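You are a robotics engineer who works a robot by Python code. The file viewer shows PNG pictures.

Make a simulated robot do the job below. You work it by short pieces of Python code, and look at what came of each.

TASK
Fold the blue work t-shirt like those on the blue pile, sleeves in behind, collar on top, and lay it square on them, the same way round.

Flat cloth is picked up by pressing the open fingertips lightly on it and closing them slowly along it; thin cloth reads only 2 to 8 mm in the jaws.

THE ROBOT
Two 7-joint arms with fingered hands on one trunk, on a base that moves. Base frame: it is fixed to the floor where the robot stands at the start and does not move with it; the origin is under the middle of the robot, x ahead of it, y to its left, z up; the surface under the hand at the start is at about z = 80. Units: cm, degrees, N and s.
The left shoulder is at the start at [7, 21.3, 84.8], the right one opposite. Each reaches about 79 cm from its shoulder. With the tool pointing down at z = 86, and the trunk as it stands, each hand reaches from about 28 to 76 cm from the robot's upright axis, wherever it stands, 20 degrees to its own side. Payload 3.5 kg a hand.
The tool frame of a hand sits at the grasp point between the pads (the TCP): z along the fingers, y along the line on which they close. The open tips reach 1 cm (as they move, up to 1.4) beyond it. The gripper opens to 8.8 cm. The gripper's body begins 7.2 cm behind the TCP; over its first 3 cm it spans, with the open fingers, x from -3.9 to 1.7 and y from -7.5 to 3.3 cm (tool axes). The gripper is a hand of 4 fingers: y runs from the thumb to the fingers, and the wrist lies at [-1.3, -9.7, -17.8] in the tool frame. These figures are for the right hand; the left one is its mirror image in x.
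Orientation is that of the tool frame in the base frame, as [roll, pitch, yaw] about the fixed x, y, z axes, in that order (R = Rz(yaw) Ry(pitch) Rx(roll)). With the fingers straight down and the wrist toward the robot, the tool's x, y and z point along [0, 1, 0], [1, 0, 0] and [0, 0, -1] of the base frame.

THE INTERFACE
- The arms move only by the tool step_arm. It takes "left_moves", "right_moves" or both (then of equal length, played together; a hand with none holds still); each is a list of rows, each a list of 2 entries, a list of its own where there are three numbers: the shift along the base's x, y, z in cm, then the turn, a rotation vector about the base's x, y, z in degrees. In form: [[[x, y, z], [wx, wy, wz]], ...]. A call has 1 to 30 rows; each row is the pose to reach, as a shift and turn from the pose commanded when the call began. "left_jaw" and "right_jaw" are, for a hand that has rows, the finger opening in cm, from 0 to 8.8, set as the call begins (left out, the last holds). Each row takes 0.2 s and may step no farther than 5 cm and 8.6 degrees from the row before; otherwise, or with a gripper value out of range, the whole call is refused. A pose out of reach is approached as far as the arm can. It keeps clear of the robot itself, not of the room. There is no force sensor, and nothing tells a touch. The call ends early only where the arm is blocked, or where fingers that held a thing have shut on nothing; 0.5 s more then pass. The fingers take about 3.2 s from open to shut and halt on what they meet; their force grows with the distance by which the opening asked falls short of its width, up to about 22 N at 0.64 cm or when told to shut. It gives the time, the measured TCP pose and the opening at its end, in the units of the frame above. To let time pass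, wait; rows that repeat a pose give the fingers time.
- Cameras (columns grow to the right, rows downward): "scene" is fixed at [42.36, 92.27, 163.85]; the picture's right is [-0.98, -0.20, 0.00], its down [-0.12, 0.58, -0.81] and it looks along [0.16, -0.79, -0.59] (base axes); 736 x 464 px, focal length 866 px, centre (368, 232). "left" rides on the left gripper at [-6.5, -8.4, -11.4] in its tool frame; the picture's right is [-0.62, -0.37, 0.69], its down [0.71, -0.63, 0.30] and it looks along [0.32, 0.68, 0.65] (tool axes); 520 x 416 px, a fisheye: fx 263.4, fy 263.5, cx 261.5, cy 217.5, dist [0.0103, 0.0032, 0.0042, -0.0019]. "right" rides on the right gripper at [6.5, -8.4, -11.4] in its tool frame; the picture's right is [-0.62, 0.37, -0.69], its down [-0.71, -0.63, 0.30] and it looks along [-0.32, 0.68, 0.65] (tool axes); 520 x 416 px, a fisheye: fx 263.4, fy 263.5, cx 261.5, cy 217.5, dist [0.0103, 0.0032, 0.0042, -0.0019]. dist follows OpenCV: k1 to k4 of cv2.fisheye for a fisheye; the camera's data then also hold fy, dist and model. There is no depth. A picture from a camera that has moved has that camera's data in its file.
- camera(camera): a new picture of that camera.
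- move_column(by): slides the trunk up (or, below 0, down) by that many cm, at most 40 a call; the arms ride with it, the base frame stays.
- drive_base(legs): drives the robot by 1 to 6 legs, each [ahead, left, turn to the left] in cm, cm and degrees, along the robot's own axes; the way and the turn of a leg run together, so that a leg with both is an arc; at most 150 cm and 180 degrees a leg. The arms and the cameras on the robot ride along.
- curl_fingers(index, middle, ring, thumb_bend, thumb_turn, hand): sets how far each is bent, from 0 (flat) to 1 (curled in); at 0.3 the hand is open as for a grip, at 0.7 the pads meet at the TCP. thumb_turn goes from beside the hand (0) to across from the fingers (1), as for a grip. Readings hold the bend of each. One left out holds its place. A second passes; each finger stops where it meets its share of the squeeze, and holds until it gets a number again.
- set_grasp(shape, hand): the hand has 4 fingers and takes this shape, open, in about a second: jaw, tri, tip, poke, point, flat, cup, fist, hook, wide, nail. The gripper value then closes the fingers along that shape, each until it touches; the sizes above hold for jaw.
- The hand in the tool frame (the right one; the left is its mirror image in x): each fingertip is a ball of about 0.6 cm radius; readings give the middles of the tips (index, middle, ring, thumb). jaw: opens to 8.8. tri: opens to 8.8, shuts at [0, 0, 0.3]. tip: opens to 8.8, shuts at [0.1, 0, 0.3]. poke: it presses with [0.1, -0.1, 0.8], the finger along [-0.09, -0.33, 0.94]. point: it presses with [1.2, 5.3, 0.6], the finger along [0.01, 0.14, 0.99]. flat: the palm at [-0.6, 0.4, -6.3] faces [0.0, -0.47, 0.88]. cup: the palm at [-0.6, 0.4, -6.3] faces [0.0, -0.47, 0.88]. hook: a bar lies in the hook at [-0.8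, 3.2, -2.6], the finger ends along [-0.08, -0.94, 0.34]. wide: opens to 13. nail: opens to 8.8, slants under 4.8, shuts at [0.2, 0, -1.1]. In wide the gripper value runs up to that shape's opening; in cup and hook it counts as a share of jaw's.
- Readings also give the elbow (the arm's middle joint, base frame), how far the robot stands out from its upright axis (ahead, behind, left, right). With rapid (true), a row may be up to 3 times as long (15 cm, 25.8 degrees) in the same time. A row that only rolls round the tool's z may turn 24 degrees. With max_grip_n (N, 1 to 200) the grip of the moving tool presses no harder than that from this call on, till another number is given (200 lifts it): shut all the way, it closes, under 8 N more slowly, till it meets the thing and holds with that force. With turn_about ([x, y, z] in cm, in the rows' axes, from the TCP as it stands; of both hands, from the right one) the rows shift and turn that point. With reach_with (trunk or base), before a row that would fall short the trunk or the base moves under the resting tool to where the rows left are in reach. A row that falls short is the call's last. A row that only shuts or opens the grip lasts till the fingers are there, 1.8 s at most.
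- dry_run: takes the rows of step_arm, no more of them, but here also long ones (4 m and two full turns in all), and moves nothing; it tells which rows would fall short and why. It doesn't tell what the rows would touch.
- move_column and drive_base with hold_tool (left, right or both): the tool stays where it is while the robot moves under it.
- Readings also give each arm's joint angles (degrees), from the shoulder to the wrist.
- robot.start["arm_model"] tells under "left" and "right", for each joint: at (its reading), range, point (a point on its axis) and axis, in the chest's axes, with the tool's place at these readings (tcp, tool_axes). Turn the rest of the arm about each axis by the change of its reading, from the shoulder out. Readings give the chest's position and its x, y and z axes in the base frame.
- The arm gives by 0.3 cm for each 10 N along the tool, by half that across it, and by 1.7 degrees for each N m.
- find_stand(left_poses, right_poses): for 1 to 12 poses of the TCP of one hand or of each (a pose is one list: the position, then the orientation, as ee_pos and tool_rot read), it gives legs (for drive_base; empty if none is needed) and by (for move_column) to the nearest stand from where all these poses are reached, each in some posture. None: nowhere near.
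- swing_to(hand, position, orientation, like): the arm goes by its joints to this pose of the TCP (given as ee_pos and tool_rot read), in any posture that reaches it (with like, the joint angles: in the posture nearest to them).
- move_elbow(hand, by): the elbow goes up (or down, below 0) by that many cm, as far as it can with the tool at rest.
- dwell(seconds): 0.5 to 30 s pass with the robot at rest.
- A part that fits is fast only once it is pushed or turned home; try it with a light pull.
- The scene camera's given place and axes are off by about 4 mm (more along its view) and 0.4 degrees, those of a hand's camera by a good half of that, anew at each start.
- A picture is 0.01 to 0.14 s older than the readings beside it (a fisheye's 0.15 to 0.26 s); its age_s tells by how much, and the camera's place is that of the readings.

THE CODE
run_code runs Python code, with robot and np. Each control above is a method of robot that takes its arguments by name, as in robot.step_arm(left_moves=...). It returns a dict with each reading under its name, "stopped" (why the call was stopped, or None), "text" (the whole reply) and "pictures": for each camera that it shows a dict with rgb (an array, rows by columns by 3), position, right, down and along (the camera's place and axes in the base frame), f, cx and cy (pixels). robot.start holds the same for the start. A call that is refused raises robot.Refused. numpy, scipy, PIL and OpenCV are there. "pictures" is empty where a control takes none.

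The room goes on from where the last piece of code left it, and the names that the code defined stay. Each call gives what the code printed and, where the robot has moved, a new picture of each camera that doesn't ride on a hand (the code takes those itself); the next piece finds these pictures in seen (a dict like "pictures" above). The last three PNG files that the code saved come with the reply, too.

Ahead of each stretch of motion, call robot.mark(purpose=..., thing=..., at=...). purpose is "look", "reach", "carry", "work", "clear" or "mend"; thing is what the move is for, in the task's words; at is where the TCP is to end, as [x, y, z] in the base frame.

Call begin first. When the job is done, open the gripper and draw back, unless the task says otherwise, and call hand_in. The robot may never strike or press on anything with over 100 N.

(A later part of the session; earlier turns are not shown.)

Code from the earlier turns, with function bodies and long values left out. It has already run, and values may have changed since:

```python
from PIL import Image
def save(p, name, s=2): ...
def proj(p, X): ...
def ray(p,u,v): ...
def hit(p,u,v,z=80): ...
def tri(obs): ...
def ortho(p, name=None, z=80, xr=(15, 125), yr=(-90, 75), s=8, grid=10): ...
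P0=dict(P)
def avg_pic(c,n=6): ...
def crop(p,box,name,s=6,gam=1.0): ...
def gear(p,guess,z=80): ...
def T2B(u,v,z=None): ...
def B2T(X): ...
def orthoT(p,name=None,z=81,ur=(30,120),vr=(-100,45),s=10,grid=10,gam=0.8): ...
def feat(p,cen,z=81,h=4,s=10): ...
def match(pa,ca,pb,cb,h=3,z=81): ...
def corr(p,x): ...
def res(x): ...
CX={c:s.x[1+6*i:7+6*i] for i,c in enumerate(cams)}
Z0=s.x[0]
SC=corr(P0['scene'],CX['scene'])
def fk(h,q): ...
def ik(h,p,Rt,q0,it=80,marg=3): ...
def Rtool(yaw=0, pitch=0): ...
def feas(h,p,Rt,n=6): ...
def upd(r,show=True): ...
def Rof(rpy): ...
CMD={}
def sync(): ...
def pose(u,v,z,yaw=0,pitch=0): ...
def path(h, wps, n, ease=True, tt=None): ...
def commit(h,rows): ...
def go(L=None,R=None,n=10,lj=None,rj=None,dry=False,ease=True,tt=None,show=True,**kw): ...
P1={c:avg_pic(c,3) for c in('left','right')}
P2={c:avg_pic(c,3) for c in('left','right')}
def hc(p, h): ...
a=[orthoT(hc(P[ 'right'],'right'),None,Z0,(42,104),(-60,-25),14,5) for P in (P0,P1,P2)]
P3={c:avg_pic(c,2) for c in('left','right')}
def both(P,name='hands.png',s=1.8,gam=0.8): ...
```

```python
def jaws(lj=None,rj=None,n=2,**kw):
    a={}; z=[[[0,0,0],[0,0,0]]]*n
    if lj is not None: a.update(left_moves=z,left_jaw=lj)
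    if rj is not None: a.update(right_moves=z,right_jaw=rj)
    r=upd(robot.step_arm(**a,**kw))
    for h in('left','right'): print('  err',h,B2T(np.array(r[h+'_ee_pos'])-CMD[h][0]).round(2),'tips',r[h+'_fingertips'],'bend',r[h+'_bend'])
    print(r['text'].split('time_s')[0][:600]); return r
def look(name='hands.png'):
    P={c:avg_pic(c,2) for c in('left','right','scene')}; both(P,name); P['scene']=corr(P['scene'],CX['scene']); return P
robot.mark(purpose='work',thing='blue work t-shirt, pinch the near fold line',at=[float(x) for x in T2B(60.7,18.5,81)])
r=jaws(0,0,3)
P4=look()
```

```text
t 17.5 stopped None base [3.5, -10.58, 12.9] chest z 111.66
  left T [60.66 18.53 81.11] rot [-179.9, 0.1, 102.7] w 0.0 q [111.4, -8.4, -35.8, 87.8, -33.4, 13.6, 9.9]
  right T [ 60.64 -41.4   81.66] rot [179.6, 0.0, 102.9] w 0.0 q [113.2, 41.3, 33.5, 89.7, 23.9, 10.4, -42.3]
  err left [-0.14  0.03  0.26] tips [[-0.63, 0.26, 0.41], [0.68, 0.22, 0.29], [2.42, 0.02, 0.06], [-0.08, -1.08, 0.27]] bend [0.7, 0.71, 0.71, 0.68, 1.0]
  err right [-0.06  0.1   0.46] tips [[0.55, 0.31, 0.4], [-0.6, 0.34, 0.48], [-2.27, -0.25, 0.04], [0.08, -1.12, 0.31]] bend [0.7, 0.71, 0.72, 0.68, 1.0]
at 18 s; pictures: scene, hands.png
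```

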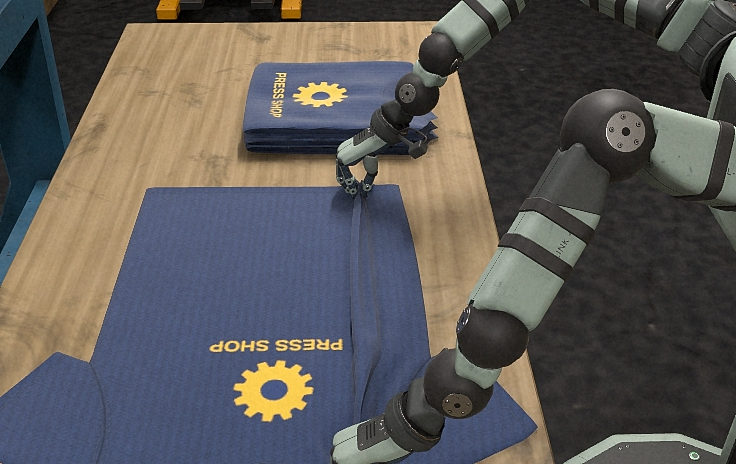

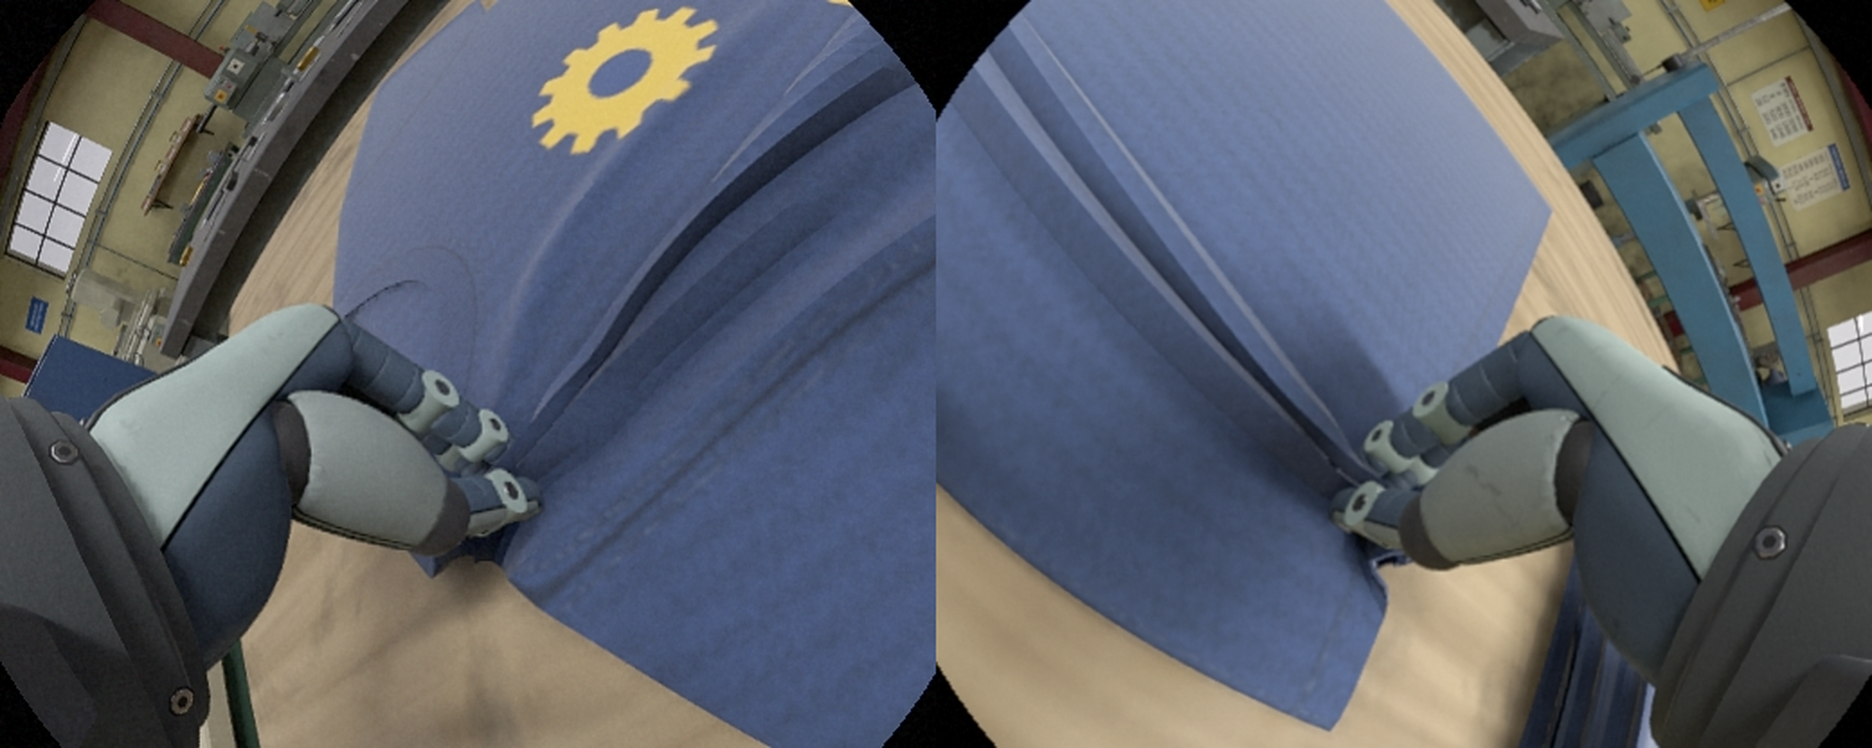

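```python
crop(P4['right'],(190,220,310,350),'a.png',7,0.7)
robot.mark(purpose='work',thing='blue work t-shirt, lift the near fold line so the side hangs',at=[float(x) for x in T2B(65.5,18.7,105.5)])
r=go([pose(61.5,18.6,88)],[pose(61.5,-41.6,88.4)],7)
P5=look()
```

```text
t 19.4 stopped None base [3.51, -10.58, 12.9] chest z 111.82
  left T [61.41 18.63 88.06] rot [-179.8, 0.2, 102.7] w 0.0 q [119.7, -10.4, -39.4, 89.8, -38.3, 7.0, 10.6]
  right T [ 61.41 -41.54  88.44] rot [179.9, 0.0, 102.9] w 0.0 q [122.3, 42.0, 35.2, 91.0, 31.8, 4.5, -41.6]
  err left [-0.09  0.03  0.06] tips [[-0.63, 0.26, 0.41], [0.88, 0.23, 0.36], [2.45, 0.02, 0.1], [-0.08, -1.08, 0.27]] bend [0.7, 0.71, 0.71, 0.68, 1.0]
  err right [-0.09  0.06  0.04] tips [[0.55, 0.31, 0.4], [-0.6, 0.34, 0.48], [-2.27, -0.25, 0.04], [0.08, -1.12, 0.31]] bend [0.7, 0.7, 0.72, 0.68, 1.0]
at 20 s; pictures: scene, a.png, hands.png
```

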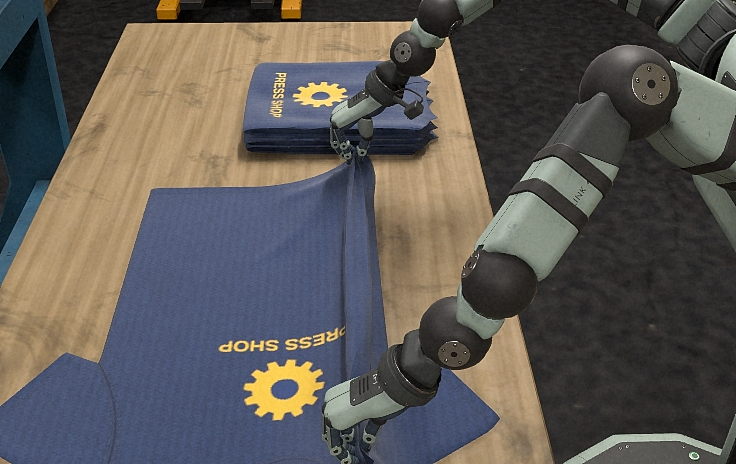

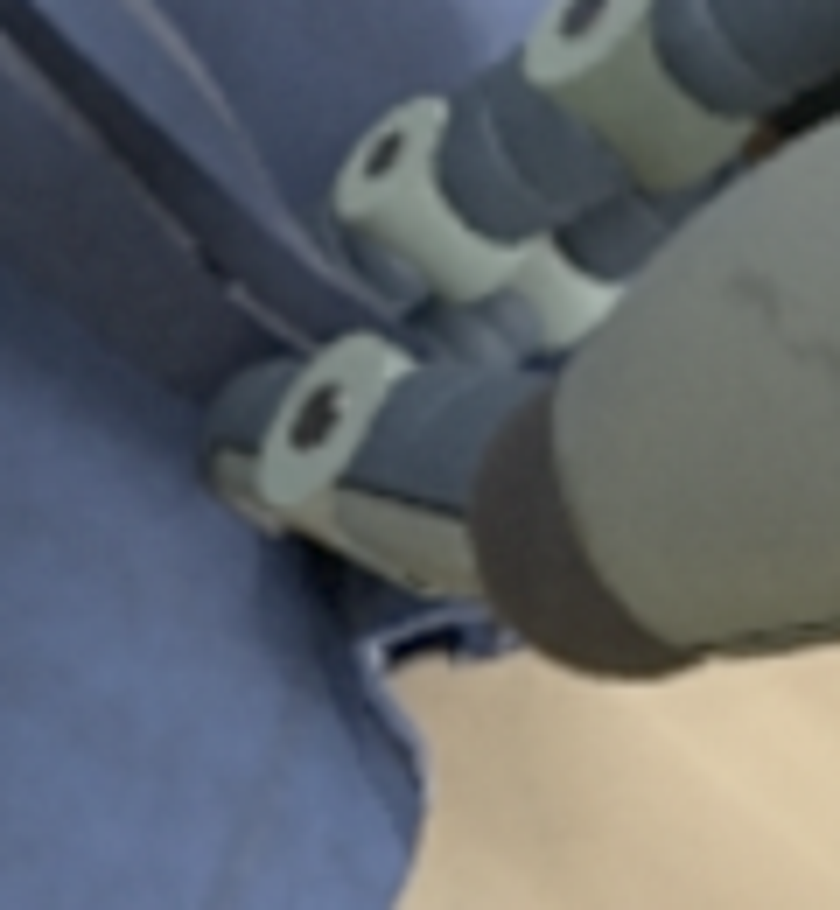

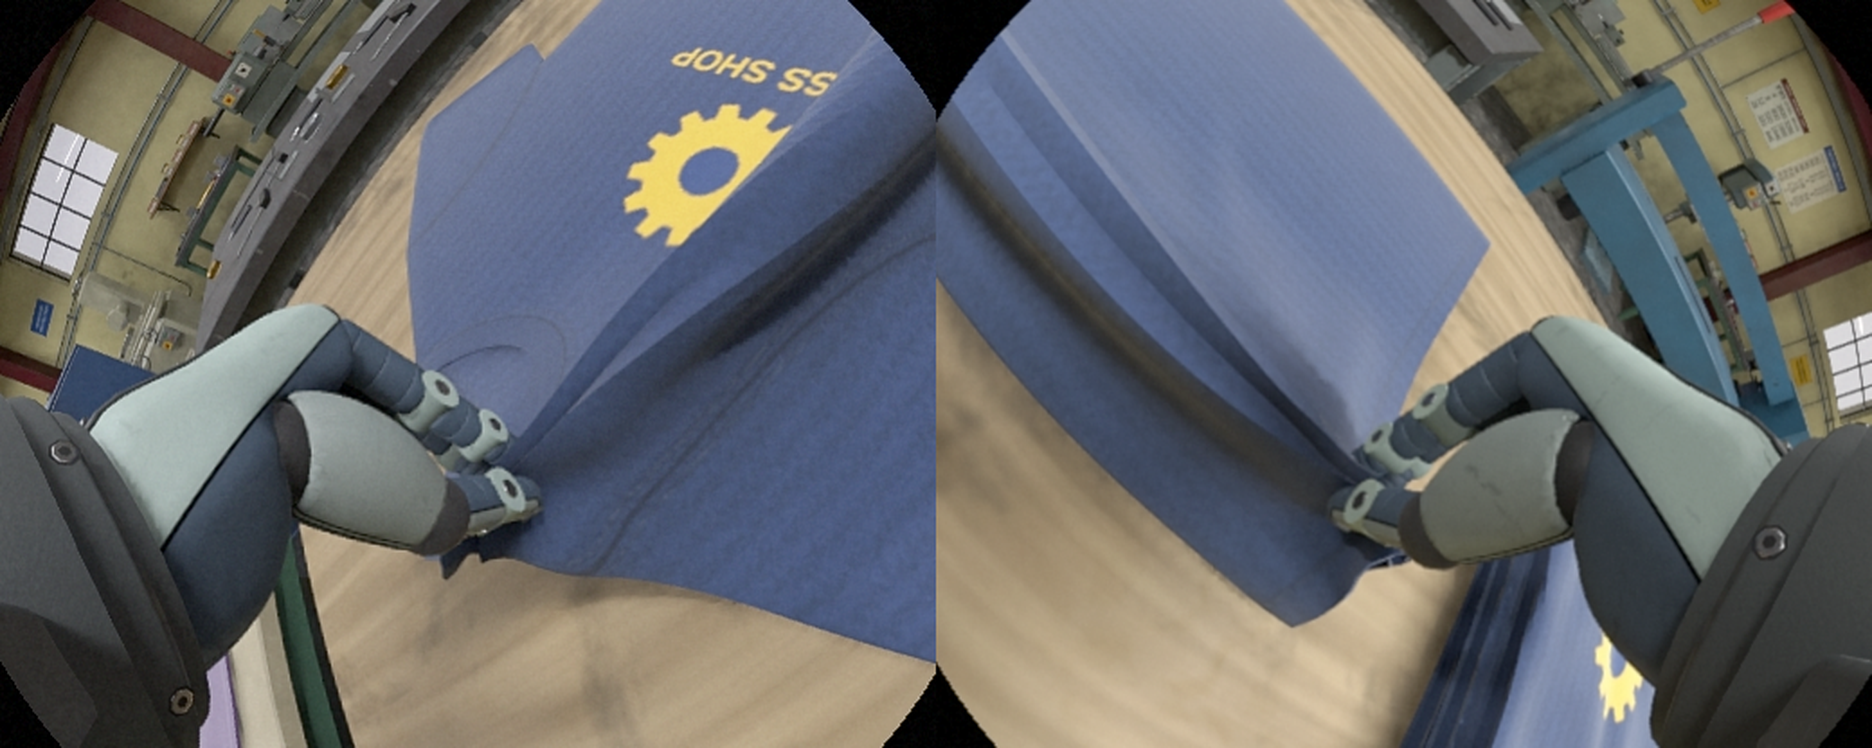

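```python
r=go([pose(65.5,18.8,105.3)],[pose(65.5,-41.8,105.7)],14)
P6=look()
save(P6['scene'],'scene.png')
```

```text
t 23.5 stopped None base [3.51, -10.58, 12.9] chest z 111.83
  left T [ 65.46  18.78 105.27] rot [-179.8, 0.4, 102.8] w 0.0 q [133.8, -5.7, -40.4, 71.5, -44.4, -20.3, 18.9]
  right T [ 65.43 -41.73 105.77] rot [179.9, 0.0, 103.0] w 0.0 q [135.9, 31.0, 35.7, 71.6, 43.3, -21.2, -44.0]
  err left [-0.04 -0.02 -0.03] tips [[-0.63, 0.26, 0.41], [0.68, 0.33, 0.41], [2.45, 0.02, 0.1], [-0.08, -1.08, 0.27]] bend [0.7, 0.71, 0.71, 0.68, 1.0]
  err right [-0.07  0.07  0.07] tips [[0.55, 0.31, 0.4], [-0.6, 0.34, 0.48], [-2.27, -0.25, 0.04], [0.08, -1.12, 0.31]] bend [0.7, 0.7, 0.72, 0.68, 1.0]
at 24 s; pictures: scene, hands.png, scene.png
```

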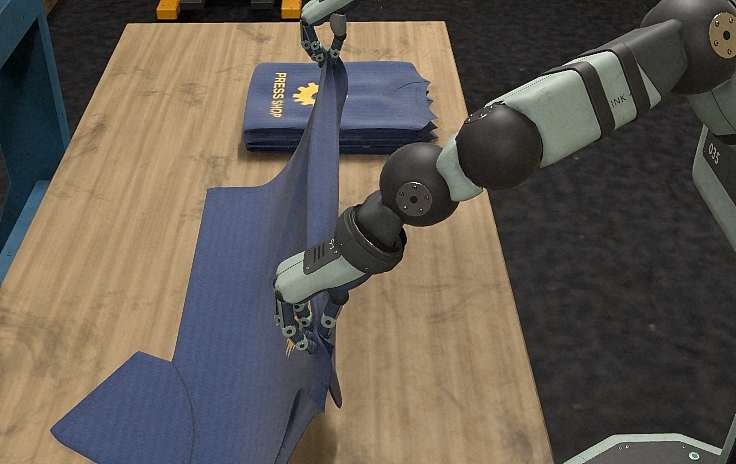

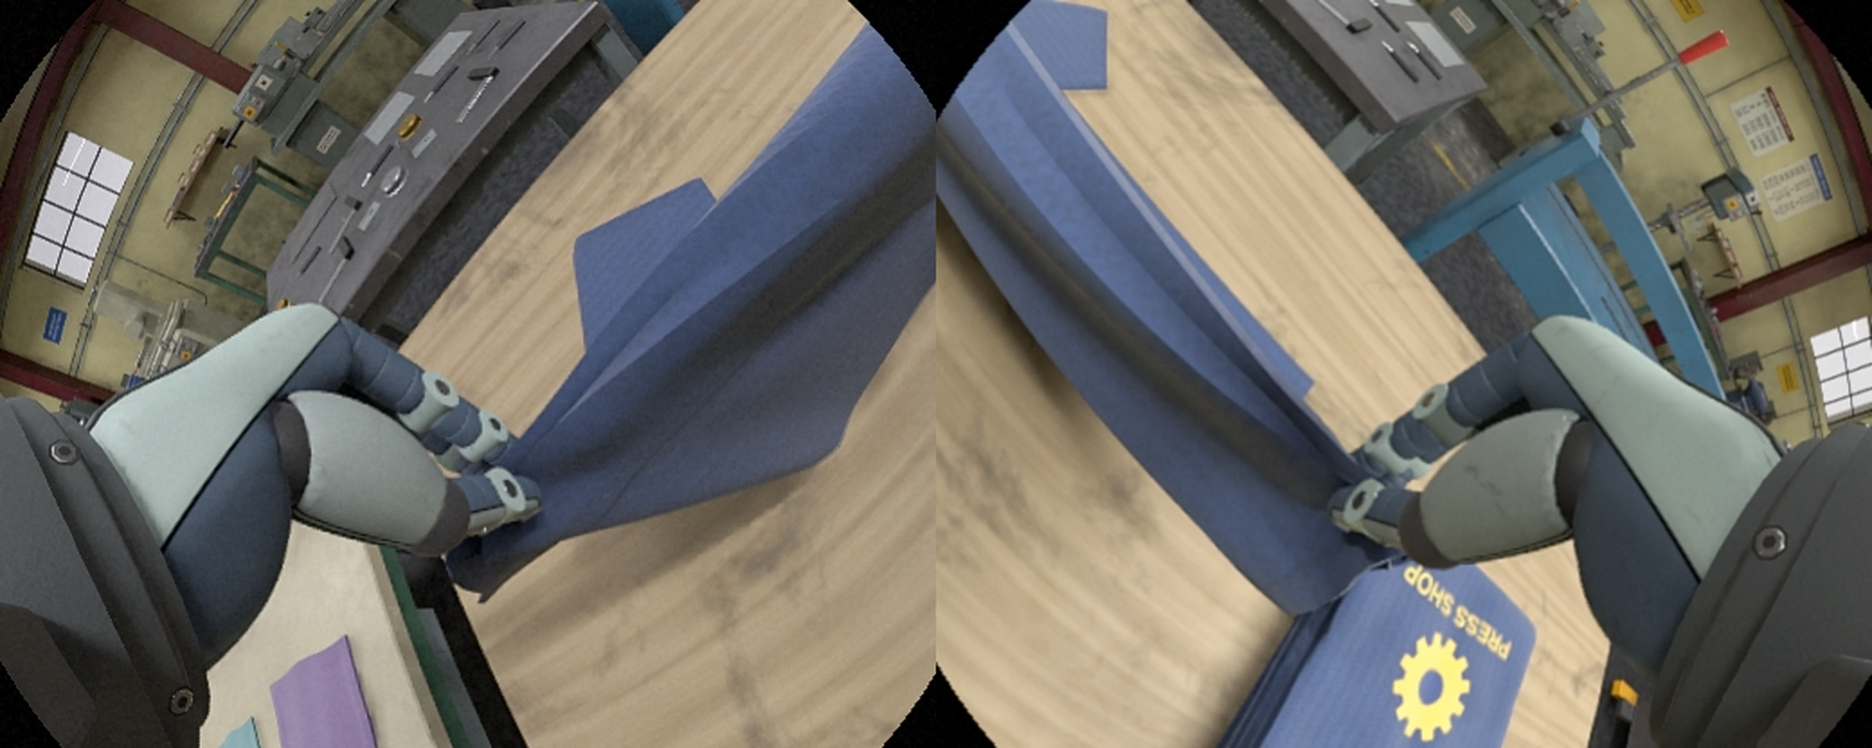

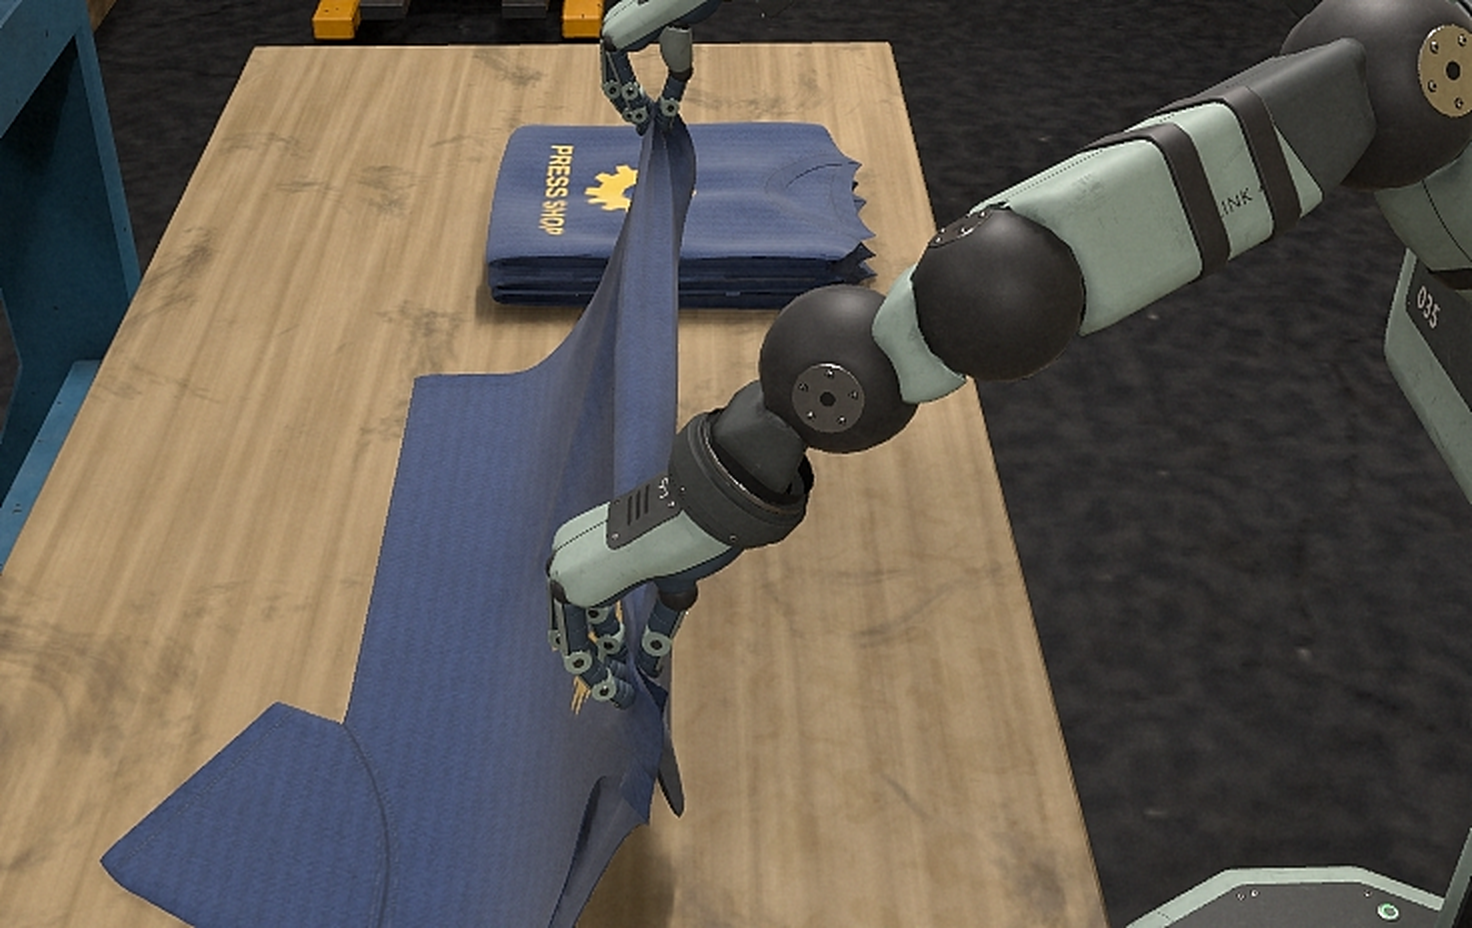

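```python
X,e=tri([(P6['scene'],341,407),(hc(P6['left'],'left'),465.6,248.3)]); print('sleeve tip',B2T(X),e)
print('far hem',B2T(hit(SC,207,189,Z0)),'far armpit',B2T(hit(SC,172.5,362,Z0)))
W=[(65,102.6,0),(60,97,5),(53,89,15),(48,84.4,23),(44.5,82.4,27)]
WL=[pose(u,18.8,z-0.2,0,p) for u,z,p in W]; WR=[pose(u,-41.8,z+0.2,0,p) for u,z,p in W]
r=go(WL,WR,24,dry=True)
```

```text
sleeve tip [62.78746006  7.84524478 82.80543139] [0.09308243886173617, 0.0930824388617197]
far hem [ 86.02610734 -44.05899101  80.68036822] far armpit [85.43325508 -2.46923416 80.68036822]
every row is in reach
left fingertips at the last pose, as now bent (base frame): [[39.7, 27.7, 82.0], [39.5, 29.0, 82.1], [38.6, 30.5, 82.2], [38.3, 27.9, 81.5]]
right fingertips at the last pose, as now bent (base frame): [[52.8, -30.3, 82.5], [53.1, -31.4, 82.5], [52.8, -33.2, 82.6], [51.7, -31.0, 81.9]]
at 24 s; pictures: scene
```

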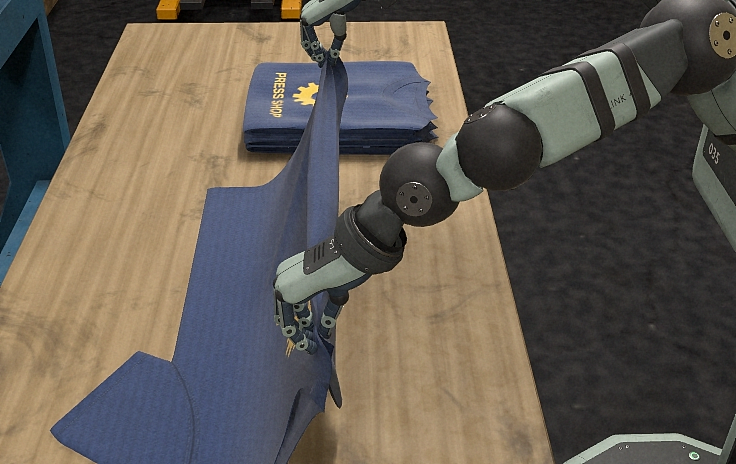

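```python
W=[(67.3,104.0,0),(64.3,101.4,3),(59,96,9),(53,89.4,17),(48,84.5,24),(44.2,82.4,27)]
WL=[pose(u,18.8,z-0.2,0,p) for u,z,p in W]; WR=[pose(u,-41.8,z+0.2,0,p) for u,z,p in W]
r=go(WL,WR,26,dry=True)
if 'every row is in reach' in r['text']:
    robot.mark(purpose='work',thing='blue work t-shirt, fold the near side and sleeve in behind',at=[float(x) for x in T2B(44.2,18.8,82.2)])
    r=go(WL,WR,26)
    P7=look(); orthoT(P7['scene'],'o_scene.png',Z0)
```

```text
every row is in reach
left fingertips at the last pose, as now bent (base frame): [[39.4, 27.6, 82.0], [39.2, 28.9, 82.1], [38.3, 30.5, 82.2], [38.0, 27.8, 81.5]]
right fingertips at the last pose, as now bent (base frame): [[52.5, -30.4, 82.5], [52.8, -31.5, 82.5], [52.5, -33.3, 82.6], [51.4, -31.1, 81.9]]
t 29.6 stopped None base [3.51, -10.58, 12.9] chest z 111.9
  left T [44.1  18.83 82.26] rot [153.0, -0.2, 102.6] w 0.0 q [106.8, 45.6, -12.2, 131.7, -84.0, 48.6, -107.1]
  right T [ 44.05 -41.76  82.75] rot [152.7, 0.1, 102.8] w 0.0 q [104.8, 79.7, 16.0, 133.8, -47.0, 42.4, -114.1]
  err left [-0.1   0.03  0.06] tips [[-0.63, 0.26, 0.41], [0.68, 0.33, 0.41], [2.45, 0.02, 0.1], [-0.09, -1.03, 0.39]] bend [0.69, 0.7, 0.71, 0.68, 1.0]
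  err right [-0.15  0.04  0.15] tips [[0.55, 0.31, 0.4], [-0.56, 0.4, 0.53], [-2.26, -0.04, -0.01], [0.14, -1.01, 0.26]] bend [0.69, 0.7, 0.72, 0.68, 1.0]
at 30 s; pictures: scene, hands.png, o_scene.png
```

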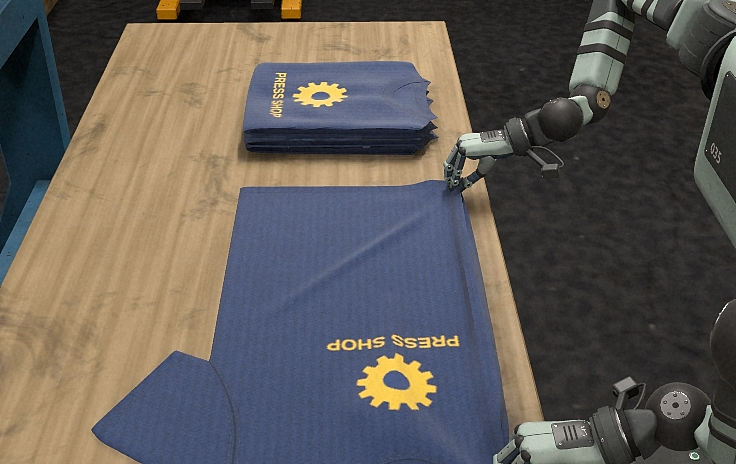

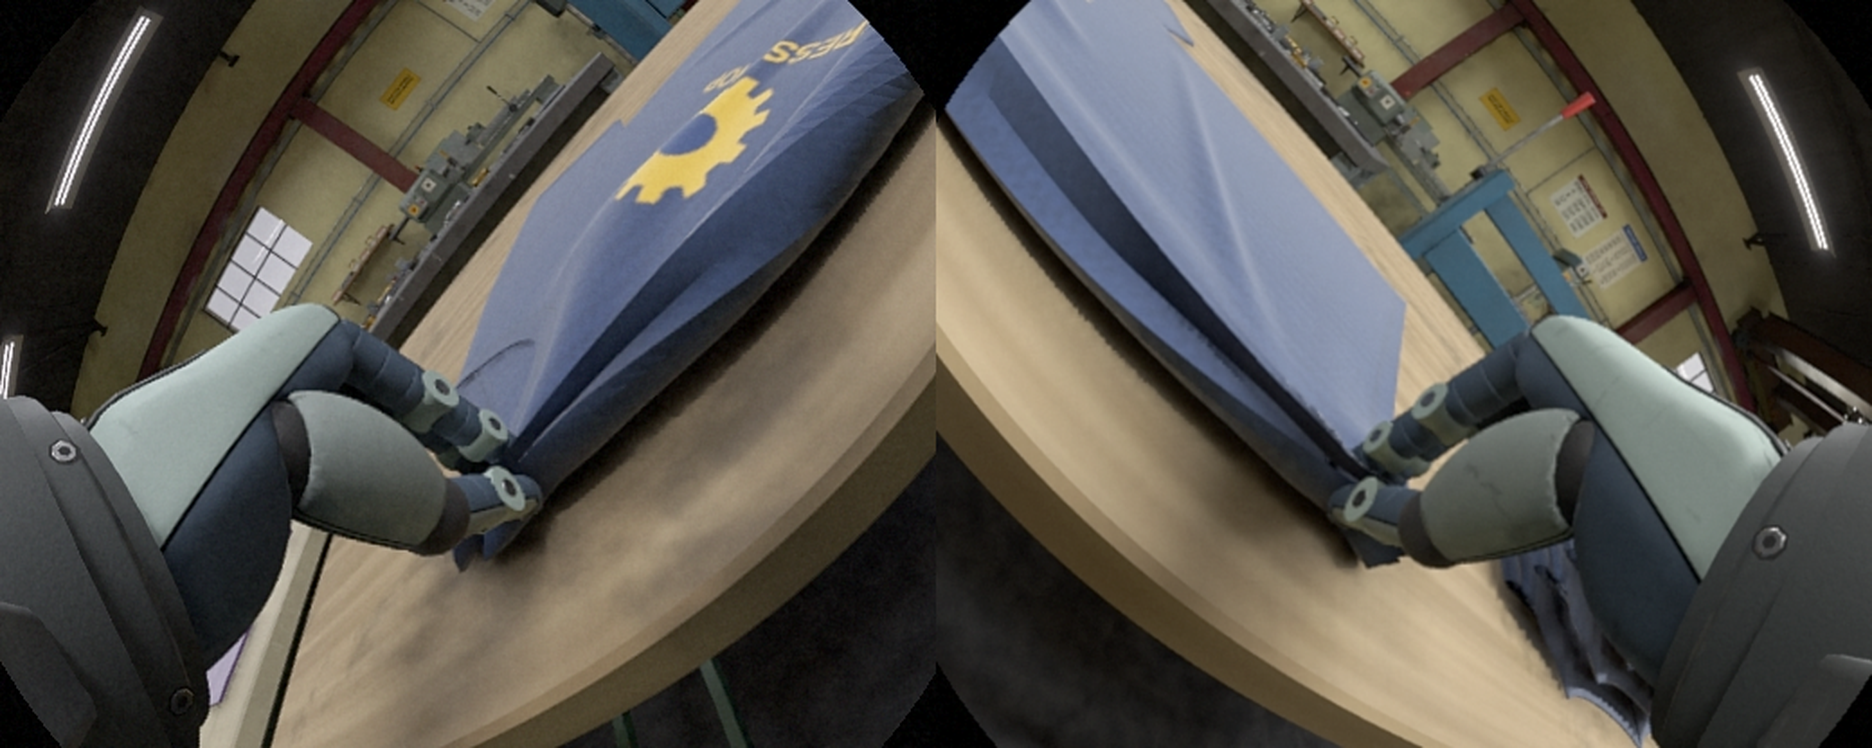

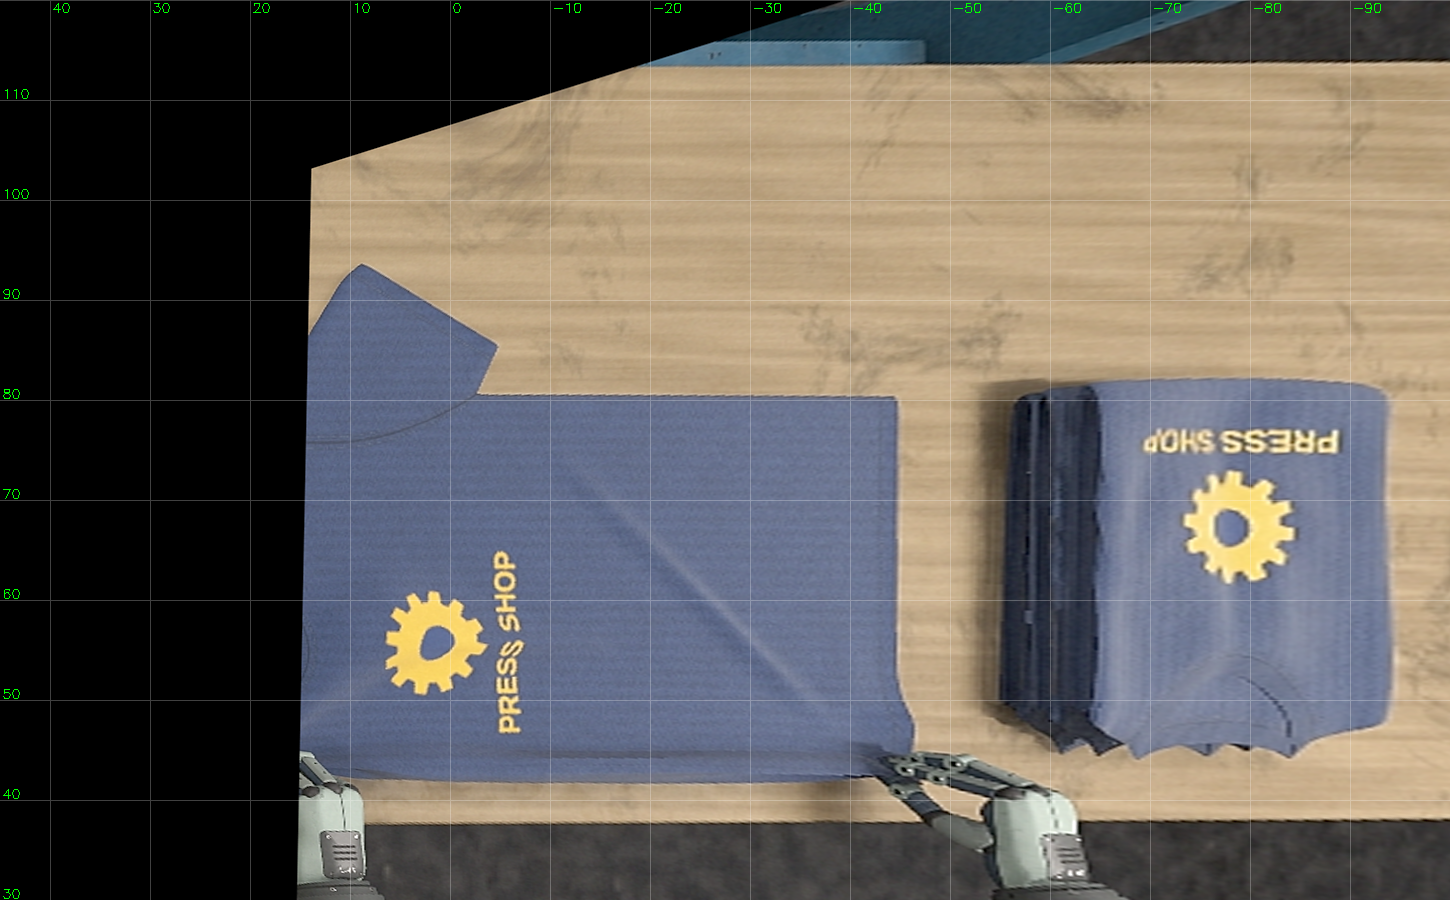

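```python
robot.mark(purpose='clear',thing='blue work t-shirt, let go of the near fold',at=[float(x) for x in T2B(42.5,18.8,87)])
r=go([pose(43.9,18.8,82.5,0,27),pose(43.4,18.8,83.2,0,26),pose(42.8,18.8,87,0,18)],[pose(43.9,-41.8,82.9,0,27),pose(43.4,-41.8,83.6,0,26),pose(42.8,-41.8,87.4,0,18)],11,lj=4,rj=4,tt=[0,0.4,0.65,1],ease=False)
P8=look(); orthoT(P8['scene'],'o_scene.png',Z0)
```

```text
t 34.2 stopped None base [3.51, -10.58, 12.9] chest z 111.85
  left T [42.68 18.82 87.1 ] rot [161.8, 0.0, 103.0] w 4.05 q [139.0, 38.4, -25.8, 141.7, -46.5, 47.2, -73.3]
  right T [ 42.63 -41.77  87.45] rot [162.0, 0.1, 103.0] w 3.99 q [122.2, 98.4, 41.2, 141.8, 26.7, 45.1, -77.2]
  err left [-0.12  0.02  0.1 ] tips [[-0.47, 2.61, 0.25], [1.04, 2.66, 0.29], [2.3, 2.56, 0.01], [0.0, -2.72, 0.23]] bend [0.52, 0.52, 0.52, 0.51, 1.0]
  err right [-0.17  0.03  0.05] tips [[0.41, 2.63, 0.32], [-0.95, 2.62, 0.43], [-2.27, 2.61, 0.0], [-0.04, -2.75, 0.29]] bend [0.52, 0.52, 0.52, 0.52, 1.0]
at 34 s; pictures: scene, hands.png, o_scene.png
```

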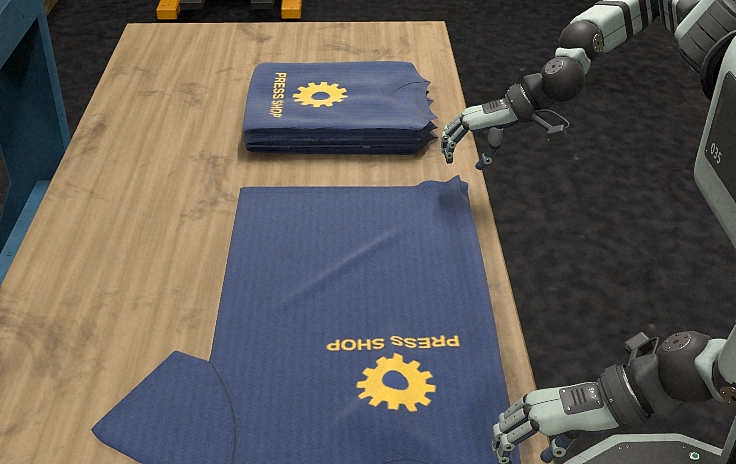

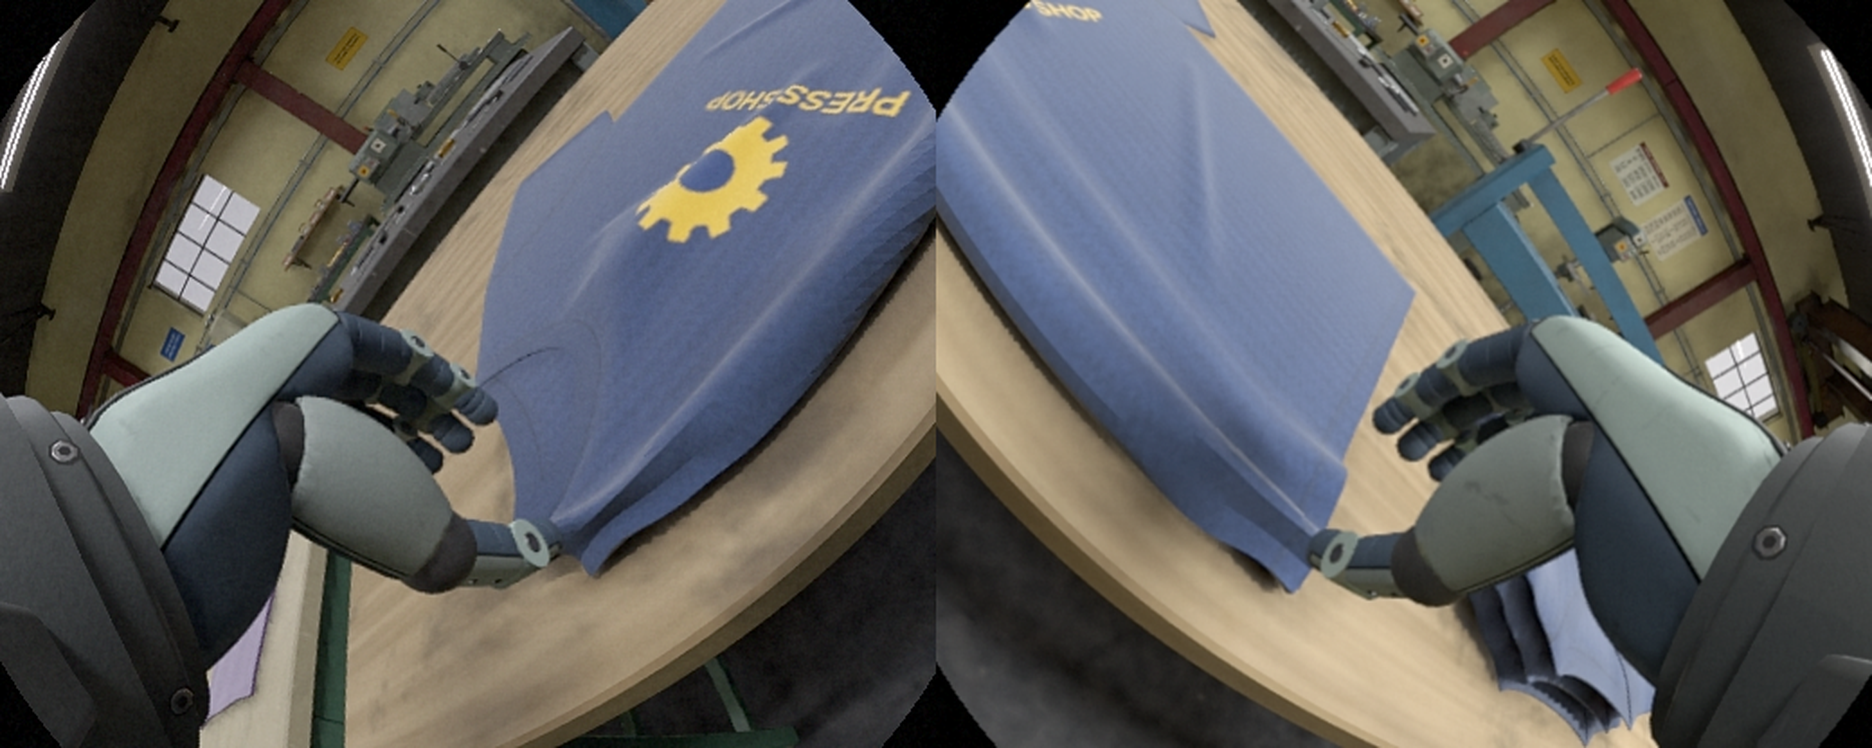

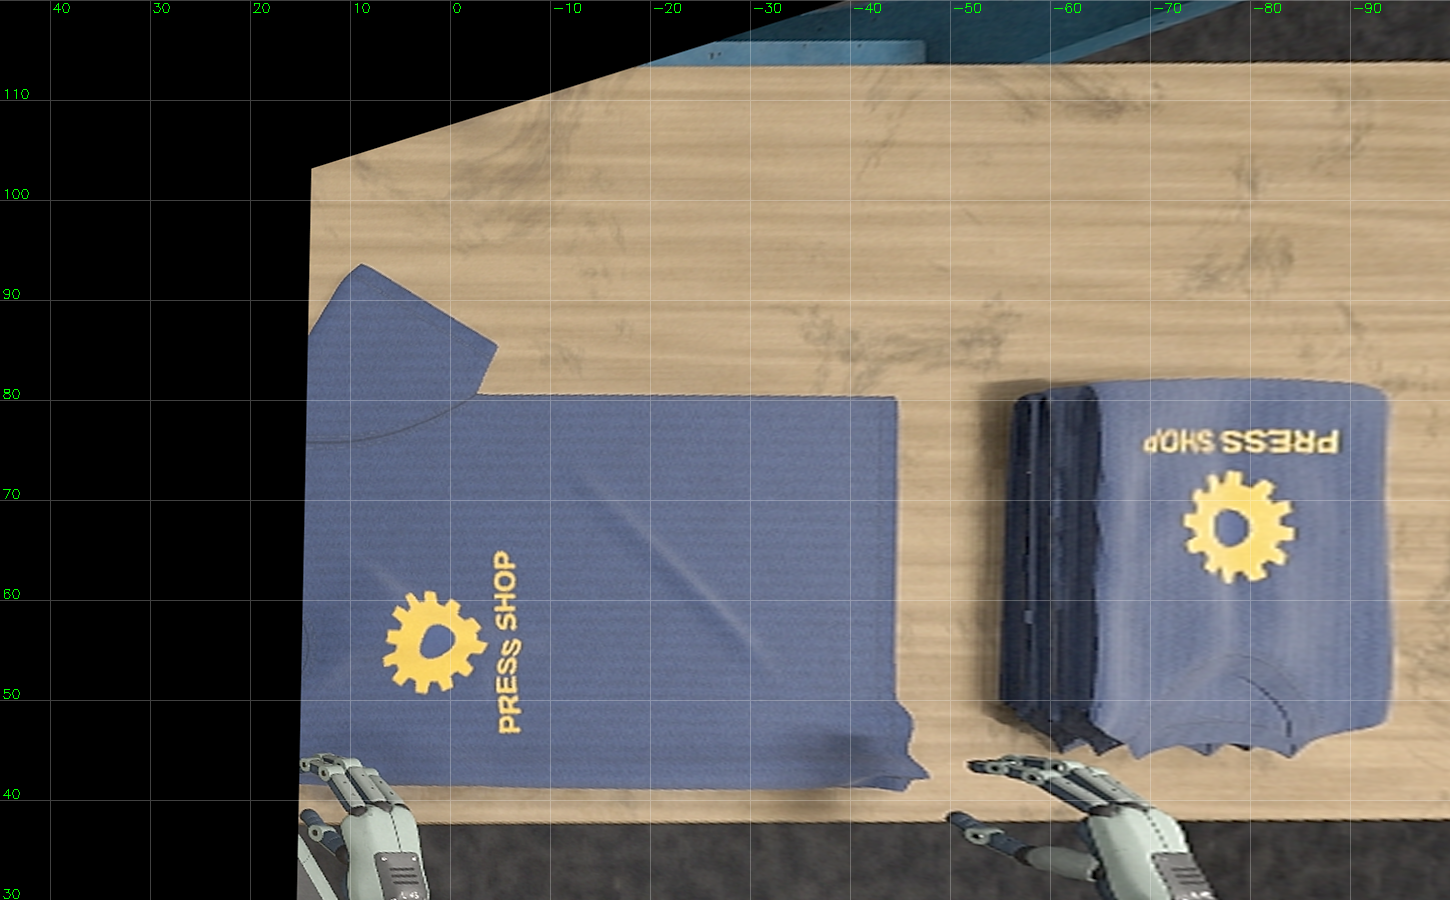

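```python
W=[(56,88,8),(69,82,0),(60,93,0),(43,104.5,5),(55,92,-8),(66.5,82.5,-17)]
a={'left_moves':path('left',[pose(u,18.8,z,0,p) for u,z,p in W],30,False),'right_moves':path('right',[pose(u,-41.3,z,0,p) for u,z,p in W],30,False)}
r=robot.dry_run(**a); print(r['text'])
```

```text
every row is in reach
left fingertips at the last pose, as now bent (base frame): [[63.0, 33.1, 81.5], [62.7, 34.6, 81.5], [62.5, 35.9, 81.8], [58.0, 32.5, 83.2]]
right fingertips at the last pose, as now bent (base frame): [[76.1, -24.5, 81.5], [76.4, -25.9, 81.4], [76.8, -27.2, 81.8], [71.2, -26.1, 83.1]]
at 34 s; pictures: scene
```

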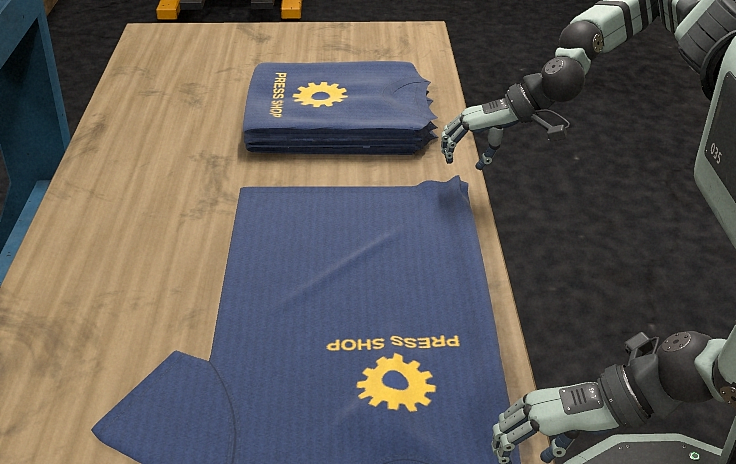

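```python
robot.mark(purpose='reach',thing='blue work t-shirt, far fold line at shoulder and hem',at=[float(x) for x in T2B(69.2,18.8,81)])
W=[(54,88,10),(66,86,1),(69.2,82.6,0)]
r=go([pose(u,18.8,z,0,p) for u,z,p in W],[pose(u,-41.3,z+0.3,0,p) for u,z,p in W],15,lj=6,rj=6)
P9=look()
a=[orthoT(hc(P9['left'],'left'),None,Z0,(50,95),(-5,30),16,5),orthoT(hc(P9['right'],'right'),None,Z0,(50,95),(-55,-20),16,5)]
Image.fromarray(np.hstack(a)).save('a.png')
```

```text
t 37.8 stopped None base [3.51, -10.58, 12.9] chest z 111.86
  left T [69.05 18.85 82.65] rot [-179.9, 0.0, 102.9] w 5.79 q [109.5, 10.1, -6.8, 62.8, -9.7, -9.4, -5.9]
  right T [ 68.99 -41.3   82.88] rot [179.8, -0.1, 102.8] w 5.97 q [101.4, 31.9, 46.3, 61.1, 29.3, -3.2, -49.5]
  err left [-0.15  0.05  0.05] tips [[-0.53, 3.65, 0.29], [0.99, 3.51, 0.28], [2.28, 3.63, 0.01], [-0.07, -3.66, 0.19]] bend [0.43, 0.43, 0.43, 0.44, 0.99]
  err right [-0.21 -0.   -0.02] tips [[0.46, 3.65, 0.29], [-0.92, 3.61, 0.37], [-2.3, 3.59, 0.01], [0.02, -3.73, 0.34]] bend [0.43, 0.43, 0.43, 0.43, 0.99]
at 38 s; pictures: scene, hands.png, a.png
```

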